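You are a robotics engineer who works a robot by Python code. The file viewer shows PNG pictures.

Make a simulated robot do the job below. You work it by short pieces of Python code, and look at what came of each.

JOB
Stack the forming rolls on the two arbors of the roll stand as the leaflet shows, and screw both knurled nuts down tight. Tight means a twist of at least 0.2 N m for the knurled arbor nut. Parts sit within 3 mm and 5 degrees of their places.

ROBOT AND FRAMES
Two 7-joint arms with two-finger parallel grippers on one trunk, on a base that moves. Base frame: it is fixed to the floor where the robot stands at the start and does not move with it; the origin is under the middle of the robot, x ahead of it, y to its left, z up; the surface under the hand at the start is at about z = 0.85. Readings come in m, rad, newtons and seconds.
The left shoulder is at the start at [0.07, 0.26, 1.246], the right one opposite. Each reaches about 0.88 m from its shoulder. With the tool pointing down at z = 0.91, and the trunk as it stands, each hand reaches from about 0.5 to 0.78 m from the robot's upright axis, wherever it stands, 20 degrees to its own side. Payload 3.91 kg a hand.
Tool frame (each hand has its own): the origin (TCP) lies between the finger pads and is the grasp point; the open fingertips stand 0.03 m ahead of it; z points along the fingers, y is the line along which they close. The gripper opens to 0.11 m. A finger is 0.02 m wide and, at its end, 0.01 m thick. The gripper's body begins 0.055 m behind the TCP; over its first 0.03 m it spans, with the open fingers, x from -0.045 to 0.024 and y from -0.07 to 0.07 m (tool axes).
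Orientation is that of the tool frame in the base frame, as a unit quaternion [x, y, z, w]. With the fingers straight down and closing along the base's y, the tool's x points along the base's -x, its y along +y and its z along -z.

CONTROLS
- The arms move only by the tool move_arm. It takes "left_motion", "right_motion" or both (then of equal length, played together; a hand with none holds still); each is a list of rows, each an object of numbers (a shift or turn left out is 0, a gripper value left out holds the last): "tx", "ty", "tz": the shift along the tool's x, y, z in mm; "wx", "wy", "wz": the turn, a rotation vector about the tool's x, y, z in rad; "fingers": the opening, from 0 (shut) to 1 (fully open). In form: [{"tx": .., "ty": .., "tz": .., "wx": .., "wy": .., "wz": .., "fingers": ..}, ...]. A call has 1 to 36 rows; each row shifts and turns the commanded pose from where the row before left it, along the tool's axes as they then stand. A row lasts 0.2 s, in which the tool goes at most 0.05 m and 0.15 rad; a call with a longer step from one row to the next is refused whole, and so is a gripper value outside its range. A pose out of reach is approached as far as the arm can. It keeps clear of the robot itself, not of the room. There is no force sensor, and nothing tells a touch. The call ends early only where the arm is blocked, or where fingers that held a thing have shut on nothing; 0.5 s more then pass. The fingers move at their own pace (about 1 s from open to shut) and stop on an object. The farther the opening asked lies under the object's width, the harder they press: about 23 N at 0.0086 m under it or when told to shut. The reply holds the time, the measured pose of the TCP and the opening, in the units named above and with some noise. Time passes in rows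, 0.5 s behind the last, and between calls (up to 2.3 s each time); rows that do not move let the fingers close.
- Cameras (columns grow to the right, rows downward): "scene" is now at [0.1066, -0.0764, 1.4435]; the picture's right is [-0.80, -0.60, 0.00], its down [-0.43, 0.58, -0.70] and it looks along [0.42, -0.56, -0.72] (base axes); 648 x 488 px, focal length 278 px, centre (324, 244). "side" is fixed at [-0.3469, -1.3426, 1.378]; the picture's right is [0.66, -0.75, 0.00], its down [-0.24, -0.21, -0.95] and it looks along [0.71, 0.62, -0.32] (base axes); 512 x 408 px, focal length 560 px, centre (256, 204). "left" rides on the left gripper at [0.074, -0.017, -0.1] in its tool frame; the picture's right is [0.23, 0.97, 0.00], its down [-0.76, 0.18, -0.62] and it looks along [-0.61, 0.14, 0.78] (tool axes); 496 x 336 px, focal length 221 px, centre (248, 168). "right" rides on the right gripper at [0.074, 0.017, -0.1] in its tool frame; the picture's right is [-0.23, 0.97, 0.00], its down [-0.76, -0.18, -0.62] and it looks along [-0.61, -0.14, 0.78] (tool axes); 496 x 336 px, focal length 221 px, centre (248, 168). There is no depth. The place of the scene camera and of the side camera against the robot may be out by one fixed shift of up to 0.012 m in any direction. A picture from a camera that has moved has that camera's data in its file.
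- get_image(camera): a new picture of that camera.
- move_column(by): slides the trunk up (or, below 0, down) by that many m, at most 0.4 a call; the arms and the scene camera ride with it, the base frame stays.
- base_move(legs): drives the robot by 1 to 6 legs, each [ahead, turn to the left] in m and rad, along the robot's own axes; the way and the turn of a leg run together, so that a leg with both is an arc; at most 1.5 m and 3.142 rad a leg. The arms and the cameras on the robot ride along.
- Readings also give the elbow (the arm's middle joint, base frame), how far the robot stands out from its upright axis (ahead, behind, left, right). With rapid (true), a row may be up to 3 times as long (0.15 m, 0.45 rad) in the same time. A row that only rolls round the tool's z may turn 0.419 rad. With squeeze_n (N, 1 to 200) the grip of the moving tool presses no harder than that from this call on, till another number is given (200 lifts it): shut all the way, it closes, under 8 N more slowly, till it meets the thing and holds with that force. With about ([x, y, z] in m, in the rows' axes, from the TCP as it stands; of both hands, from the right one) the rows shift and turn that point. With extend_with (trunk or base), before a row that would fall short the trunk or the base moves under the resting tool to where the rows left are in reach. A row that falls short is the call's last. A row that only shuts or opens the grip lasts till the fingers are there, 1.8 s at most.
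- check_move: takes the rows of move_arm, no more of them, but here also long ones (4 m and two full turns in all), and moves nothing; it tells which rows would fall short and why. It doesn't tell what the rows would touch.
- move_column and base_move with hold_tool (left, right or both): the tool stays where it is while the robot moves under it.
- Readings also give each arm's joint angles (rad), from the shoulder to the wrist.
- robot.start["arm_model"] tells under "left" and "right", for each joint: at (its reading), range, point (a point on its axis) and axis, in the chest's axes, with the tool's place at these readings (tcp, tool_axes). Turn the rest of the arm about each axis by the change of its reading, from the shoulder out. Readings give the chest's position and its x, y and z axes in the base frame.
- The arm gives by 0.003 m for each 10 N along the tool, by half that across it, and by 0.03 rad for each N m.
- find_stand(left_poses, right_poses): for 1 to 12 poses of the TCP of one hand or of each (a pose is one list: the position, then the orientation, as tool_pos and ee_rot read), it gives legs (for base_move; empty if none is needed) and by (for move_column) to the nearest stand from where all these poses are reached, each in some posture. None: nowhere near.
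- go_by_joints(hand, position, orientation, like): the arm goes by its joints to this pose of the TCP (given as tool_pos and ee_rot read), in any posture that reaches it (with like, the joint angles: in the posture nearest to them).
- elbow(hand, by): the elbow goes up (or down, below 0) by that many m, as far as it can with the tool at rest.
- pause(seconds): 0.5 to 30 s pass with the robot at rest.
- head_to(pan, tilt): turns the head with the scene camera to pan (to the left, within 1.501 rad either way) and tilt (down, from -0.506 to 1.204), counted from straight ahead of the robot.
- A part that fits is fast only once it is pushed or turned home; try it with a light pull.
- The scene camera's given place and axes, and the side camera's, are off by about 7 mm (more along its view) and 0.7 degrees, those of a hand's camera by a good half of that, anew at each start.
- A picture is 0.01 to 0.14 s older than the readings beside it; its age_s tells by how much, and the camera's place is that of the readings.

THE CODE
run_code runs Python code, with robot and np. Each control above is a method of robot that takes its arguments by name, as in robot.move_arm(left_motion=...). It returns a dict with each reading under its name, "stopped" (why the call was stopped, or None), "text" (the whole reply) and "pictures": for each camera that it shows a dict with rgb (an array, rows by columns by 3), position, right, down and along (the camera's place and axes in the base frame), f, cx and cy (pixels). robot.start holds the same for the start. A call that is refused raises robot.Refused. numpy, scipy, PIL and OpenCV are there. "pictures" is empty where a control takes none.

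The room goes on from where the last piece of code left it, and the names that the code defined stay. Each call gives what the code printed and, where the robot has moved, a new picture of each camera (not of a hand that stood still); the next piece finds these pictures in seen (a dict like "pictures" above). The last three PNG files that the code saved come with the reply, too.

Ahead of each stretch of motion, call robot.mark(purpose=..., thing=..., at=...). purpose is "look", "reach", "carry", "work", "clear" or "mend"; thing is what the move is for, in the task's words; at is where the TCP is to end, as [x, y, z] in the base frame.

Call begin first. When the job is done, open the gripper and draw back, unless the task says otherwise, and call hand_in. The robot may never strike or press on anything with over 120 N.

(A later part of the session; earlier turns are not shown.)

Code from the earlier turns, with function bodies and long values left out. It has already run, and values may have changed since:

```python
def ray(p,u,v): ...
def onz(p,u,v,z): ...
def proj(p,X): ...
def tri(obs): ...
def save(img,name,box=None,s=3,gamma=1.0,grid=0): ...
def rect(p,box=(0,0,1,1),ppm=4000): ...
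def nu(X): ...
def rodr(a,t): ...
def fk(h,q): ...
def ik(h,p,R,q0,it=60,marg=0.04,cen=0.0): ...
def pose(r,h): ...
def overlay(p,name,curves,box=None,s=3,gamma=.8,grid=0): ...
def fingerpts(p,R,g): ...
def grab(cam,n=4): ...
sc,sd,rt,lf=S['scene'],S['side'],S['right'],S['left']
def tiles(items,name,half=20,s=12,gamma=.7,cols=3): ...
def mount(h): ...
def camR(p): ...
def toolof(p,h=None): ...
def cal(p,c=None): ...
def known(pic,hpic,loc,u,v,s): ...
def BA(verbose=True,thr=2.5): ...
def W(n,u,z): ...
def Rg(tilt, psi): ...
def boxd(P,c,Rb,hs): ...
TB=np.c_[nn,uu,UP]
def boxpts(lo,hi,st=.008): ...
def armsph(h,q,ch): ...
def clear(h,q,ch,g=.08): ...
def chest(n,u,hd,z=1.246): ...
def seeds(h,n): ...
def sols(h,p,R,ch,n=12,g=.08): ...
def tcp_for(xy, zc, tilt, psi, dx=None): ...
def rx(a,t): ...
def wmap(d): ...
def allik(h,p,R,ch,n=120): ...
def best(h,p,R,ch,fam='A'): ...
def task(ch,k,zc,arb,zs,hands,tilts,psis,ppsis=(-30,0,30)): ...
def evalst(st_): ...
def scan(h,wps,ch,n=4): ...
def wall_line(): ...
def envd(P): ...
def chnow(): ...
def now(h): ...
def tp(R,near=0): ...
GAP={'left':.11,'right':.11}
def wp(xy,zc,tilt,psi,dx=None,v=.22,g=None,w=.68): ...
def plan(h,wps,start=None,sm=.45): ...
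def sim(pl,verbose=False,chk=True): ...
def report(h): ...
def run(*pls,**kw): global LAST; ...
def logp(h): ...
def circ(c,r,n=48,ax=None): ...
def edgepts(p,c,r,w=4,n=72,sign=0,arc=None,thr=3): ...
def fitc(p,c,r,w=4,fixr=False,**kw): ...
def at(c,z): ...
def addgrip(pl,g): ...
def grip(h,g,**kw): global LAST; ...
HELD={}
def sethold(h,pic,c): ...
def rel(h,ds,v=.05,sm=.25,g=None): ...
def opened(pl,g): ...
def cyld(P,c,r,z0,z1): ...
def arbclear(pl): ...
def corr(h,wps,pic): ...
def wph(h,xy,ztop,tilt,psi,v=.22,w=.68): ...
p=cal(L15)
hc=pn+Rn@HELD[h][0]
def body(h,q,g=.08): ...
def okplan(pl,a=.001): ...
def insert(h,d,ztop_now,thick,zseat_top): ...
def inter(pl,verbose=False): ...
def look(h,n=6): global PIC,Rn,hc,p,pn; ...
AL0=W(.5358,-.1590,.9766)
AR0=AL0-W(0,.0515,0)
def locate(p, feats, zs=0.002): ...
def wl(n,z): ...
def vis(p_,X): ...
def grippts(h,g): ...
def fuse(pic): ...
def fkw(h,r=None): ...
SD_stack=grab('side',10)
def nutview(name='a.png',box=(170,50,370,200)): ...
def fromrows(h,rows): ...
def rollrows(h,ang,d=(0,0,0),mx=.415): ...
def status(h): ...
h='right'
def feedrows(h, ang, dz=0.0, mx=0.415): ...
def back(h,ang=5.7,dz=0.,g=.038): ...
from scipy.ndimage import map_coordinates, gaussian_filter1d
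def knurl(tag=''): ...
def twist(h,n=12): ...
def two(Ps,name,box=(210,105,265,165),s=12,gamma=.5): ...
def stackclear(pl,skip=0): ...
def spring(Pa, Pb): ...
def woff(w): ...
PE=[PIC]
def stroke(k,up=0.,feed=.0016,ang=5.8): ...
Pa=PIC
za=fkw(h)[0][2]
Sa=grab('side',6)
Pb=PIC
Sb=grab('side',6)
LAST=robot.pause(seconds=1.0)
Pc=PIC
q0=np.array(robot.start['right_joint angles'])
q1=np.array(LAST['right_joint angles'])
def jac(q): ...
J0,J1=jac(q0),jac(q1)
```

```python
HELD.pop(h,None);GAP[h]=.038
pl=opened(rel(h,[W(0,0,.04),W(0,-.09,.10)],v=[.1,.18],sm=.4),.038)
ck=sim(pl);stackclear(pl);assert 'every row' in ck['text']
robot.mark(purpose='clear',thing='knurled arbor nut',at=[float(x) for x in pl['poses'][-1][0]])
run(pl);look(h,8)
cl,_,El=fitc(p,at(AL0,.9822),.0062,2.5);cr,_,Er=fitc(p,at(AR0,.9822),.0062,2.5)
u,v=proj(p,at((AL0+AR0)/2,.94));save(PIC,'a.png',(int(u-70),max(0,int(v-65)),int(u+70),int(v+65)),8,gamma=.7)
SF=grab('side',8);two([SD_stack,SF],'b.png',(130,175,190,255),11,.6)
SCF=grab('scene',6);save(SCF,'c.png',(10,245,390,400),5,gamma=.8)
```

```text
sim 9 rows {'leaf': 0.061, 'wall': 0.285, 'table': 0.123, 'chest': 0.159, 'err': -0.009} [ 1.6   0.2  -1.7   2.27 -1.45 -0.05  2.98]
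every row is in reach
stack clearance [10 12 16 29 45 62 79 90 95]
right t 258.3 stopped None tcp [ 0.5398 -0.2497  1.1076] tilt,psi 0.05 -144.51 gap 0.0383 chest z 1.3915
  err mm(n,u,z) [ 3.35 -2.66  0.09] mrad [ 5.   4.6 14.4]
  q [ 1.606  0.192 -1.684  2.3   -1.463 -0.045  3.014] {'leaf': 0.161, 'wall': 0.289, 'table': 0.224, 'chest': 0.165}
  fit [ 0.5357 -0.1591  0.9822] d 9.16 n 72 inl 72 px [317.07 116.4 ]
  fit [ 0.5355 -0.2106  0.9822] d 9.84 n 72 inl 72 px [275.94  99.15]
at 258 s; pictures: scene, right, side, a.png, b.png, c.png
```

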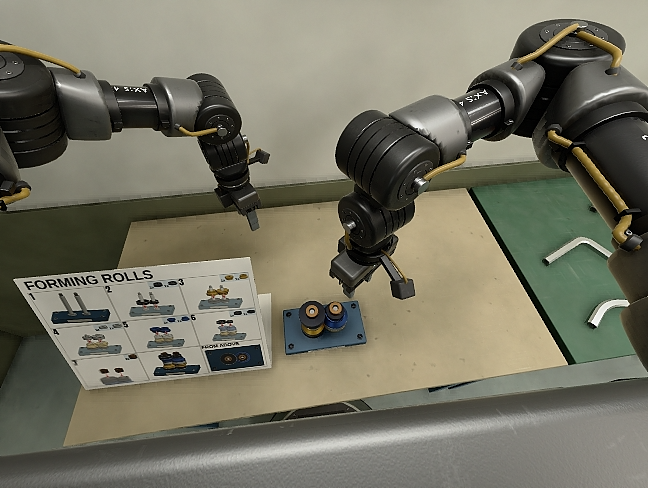

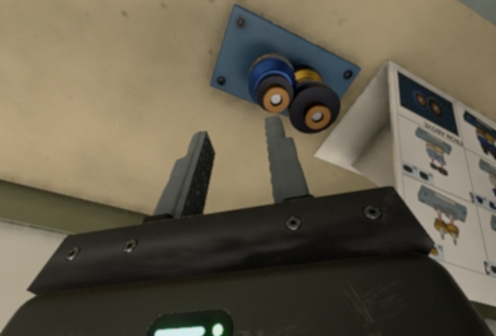

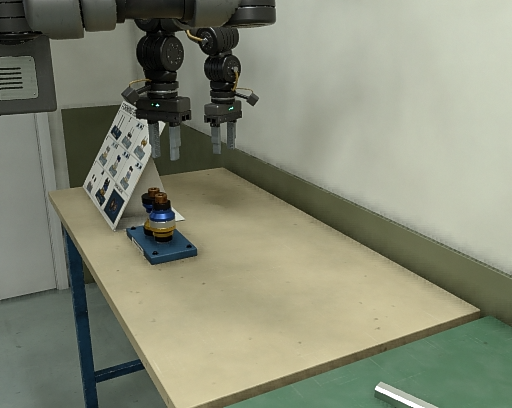

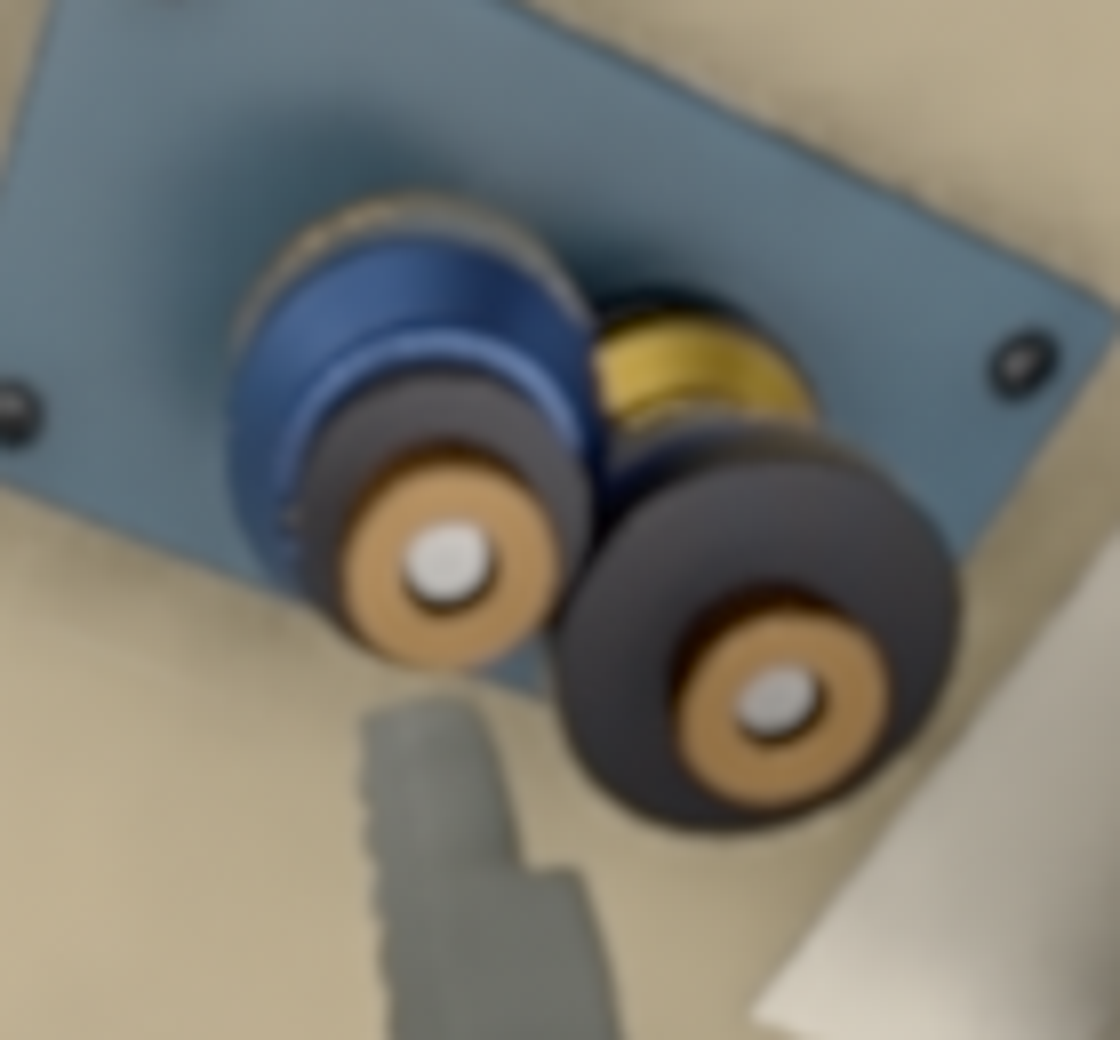

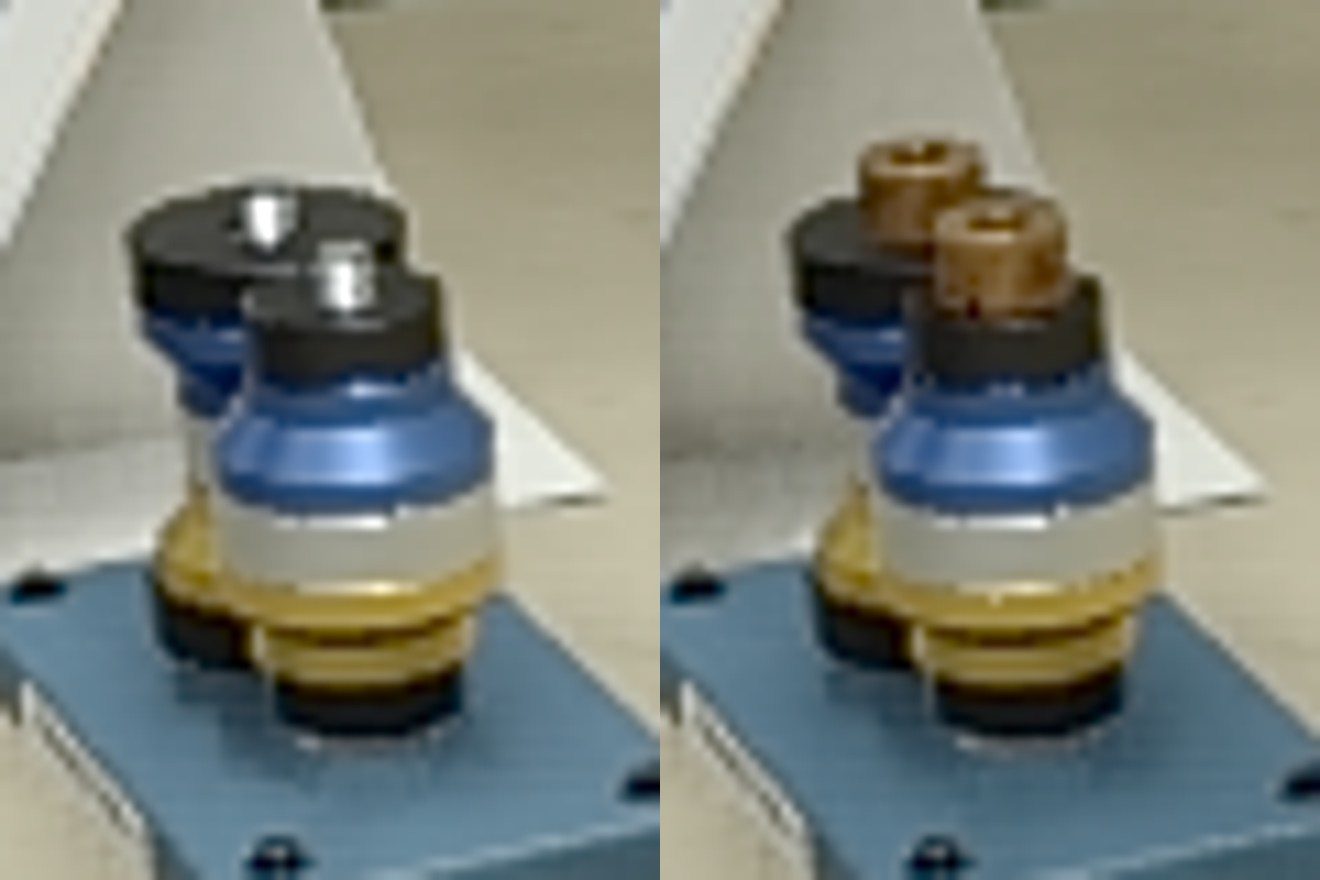

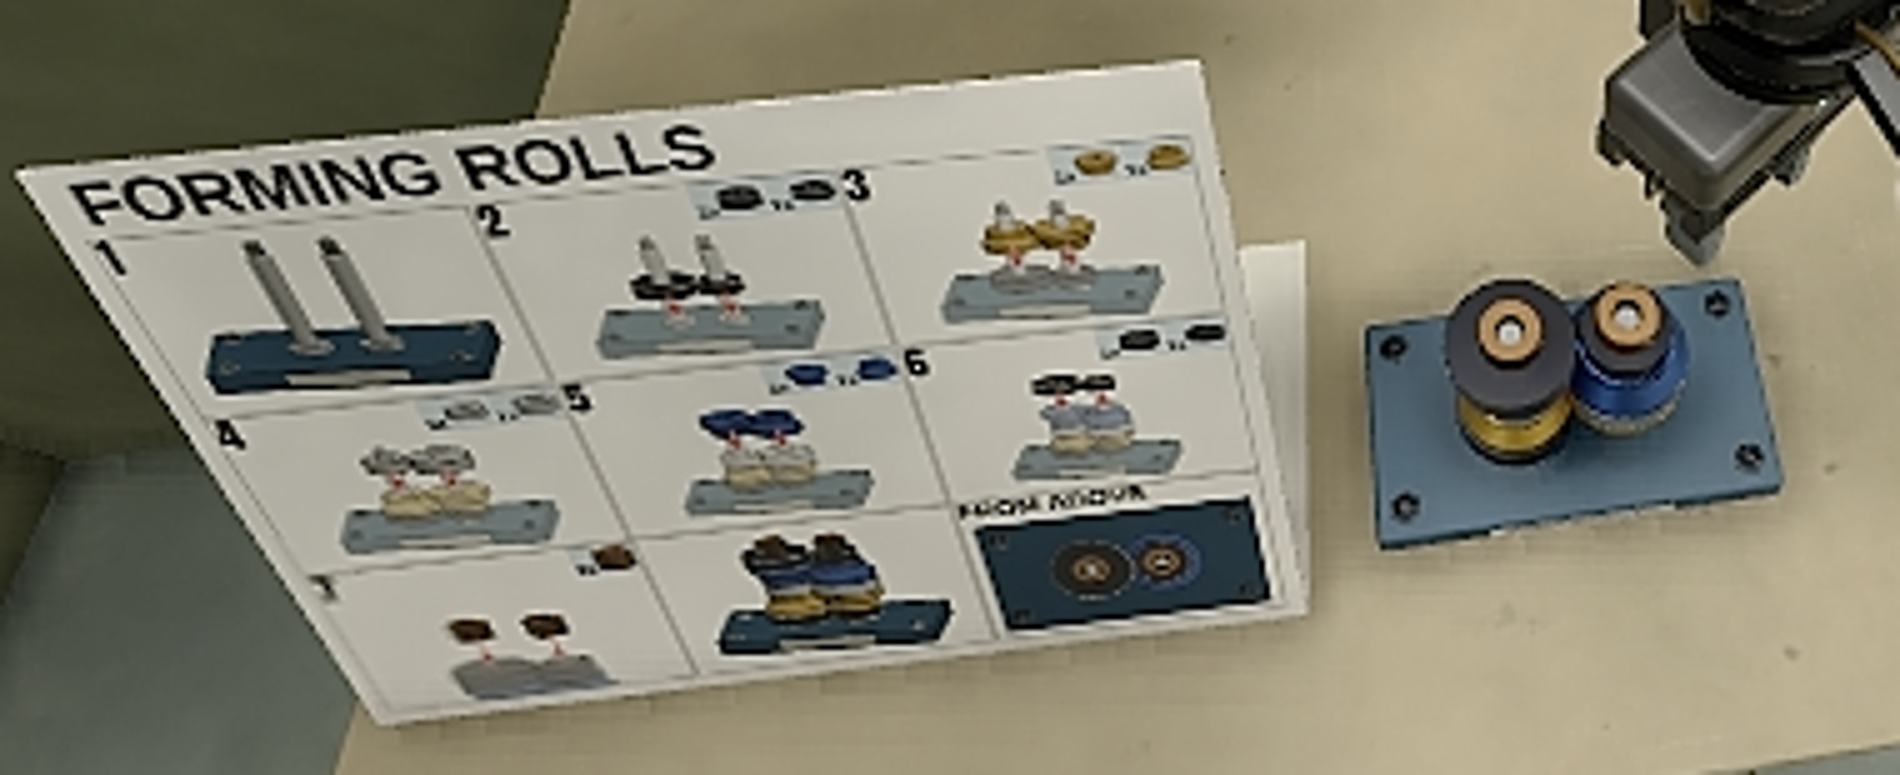

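```python
for P_ in PE+[Pc]:
    p_=cal(P_);c,_,_=fitc(p_,at(AR0,.9822),.013,3)
    A=np.radians(np.arange(100,190,.5));g=P_['rgb'].astype(float)[...,:2].sum(2);v=0
    for dz in(.005,.007,.009):
        uv=proj(p_,c+np.c_[.013*np.cos(A),.013*np.sin(A),0*A-dz]@TB.T);v=v+map_coordinates(g,[uv[:,1]-.5,uv[:,0]-.5],order=3)
    v=v/gaussian_filter1d(v,12,mode='nearest')-1;F=(v*np.hanning(len(A))*np.exp(-30j*(A-A.mean()))).sum();print('right nut angle deg',round(np.degrees(np.angle(F))/30,2),'amp',round(abs(F)/90,3))
ps=cal(SF);overlay(ps,'a.png',[circ(at(AL0,.9822),.013,20),circ(at(AR0,.9822),.013,20),(circ(at(AL0,.9672),.0295,30),(0,255,0)),(circ(at(AR0,.9672),.0203,24),(0,255,0))],(135,180,180,215),22,gamma=.6)
two([sd,SF],'b.png',(40,90,330,330),3,.8)
```

```text
fit [ 0.536  -0.2101  0.9822] d 26.72 n 72 inl 68 px [160.43 105.94]
right nut angle deg 0.1 amp 0.069
  fit [ 0.5353 -0.2106  0.9822] d 26.74 n 72 inl 63 px [160.32 106.5 ]
right nut angle deg 0.71 amp 0.063
  fit [ 0.5366 -0.2105  0.9822] d 26.77 n 72 inl 66 px [159.4  108.25]
right nut angle deg 0.36 amp 0.061
  fit [ 0.5359 -0.2107  0.9822] d 26.75 n 72 inl 67 px [158.09 109.44]
right nut angle deg 0.18 amp 0.076
  fit [ 0.5356 -0.2106  0.9822] d 26.79 n 72 inl 68 px [158.32 110.88]
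right nut angle deg 0.77 amp 0.061
  fit [ 0.5363 -0.2107  0.9822] d 26.73 n 72 inl 67 px [157.56 116.25]
right nut angle deg 0.25 amp 0.074
at 258 s; pictures: a.png, b.png
```

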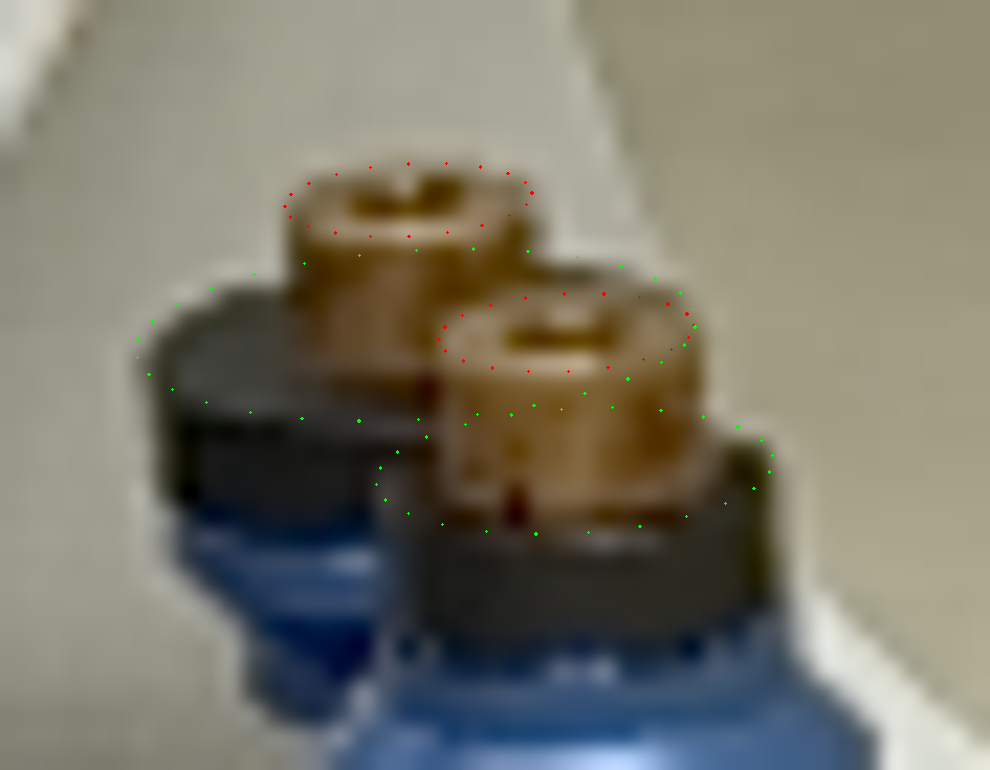

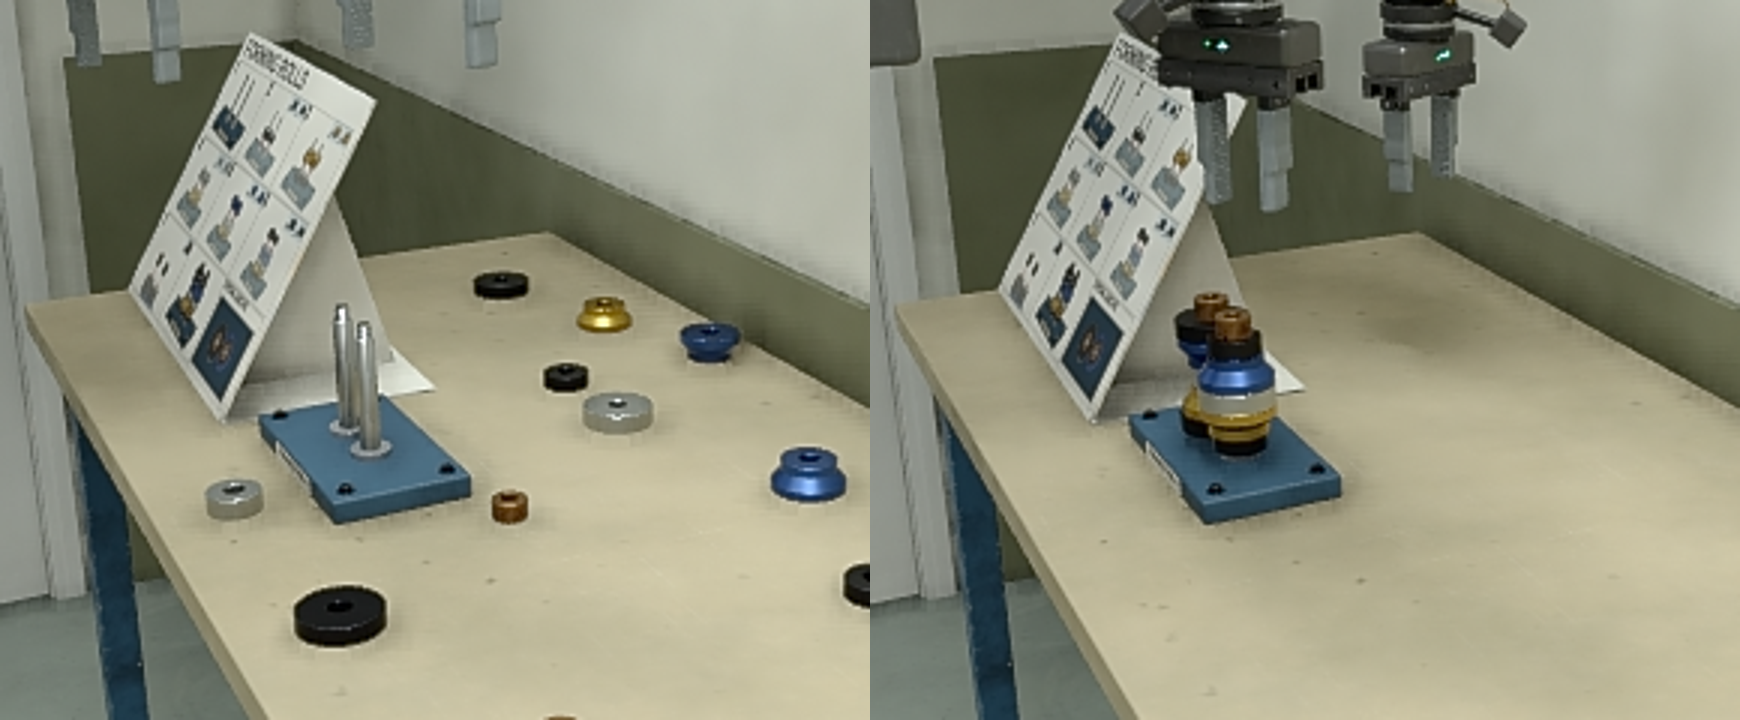

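Request:
hand_in()

```text
Handed in.
```

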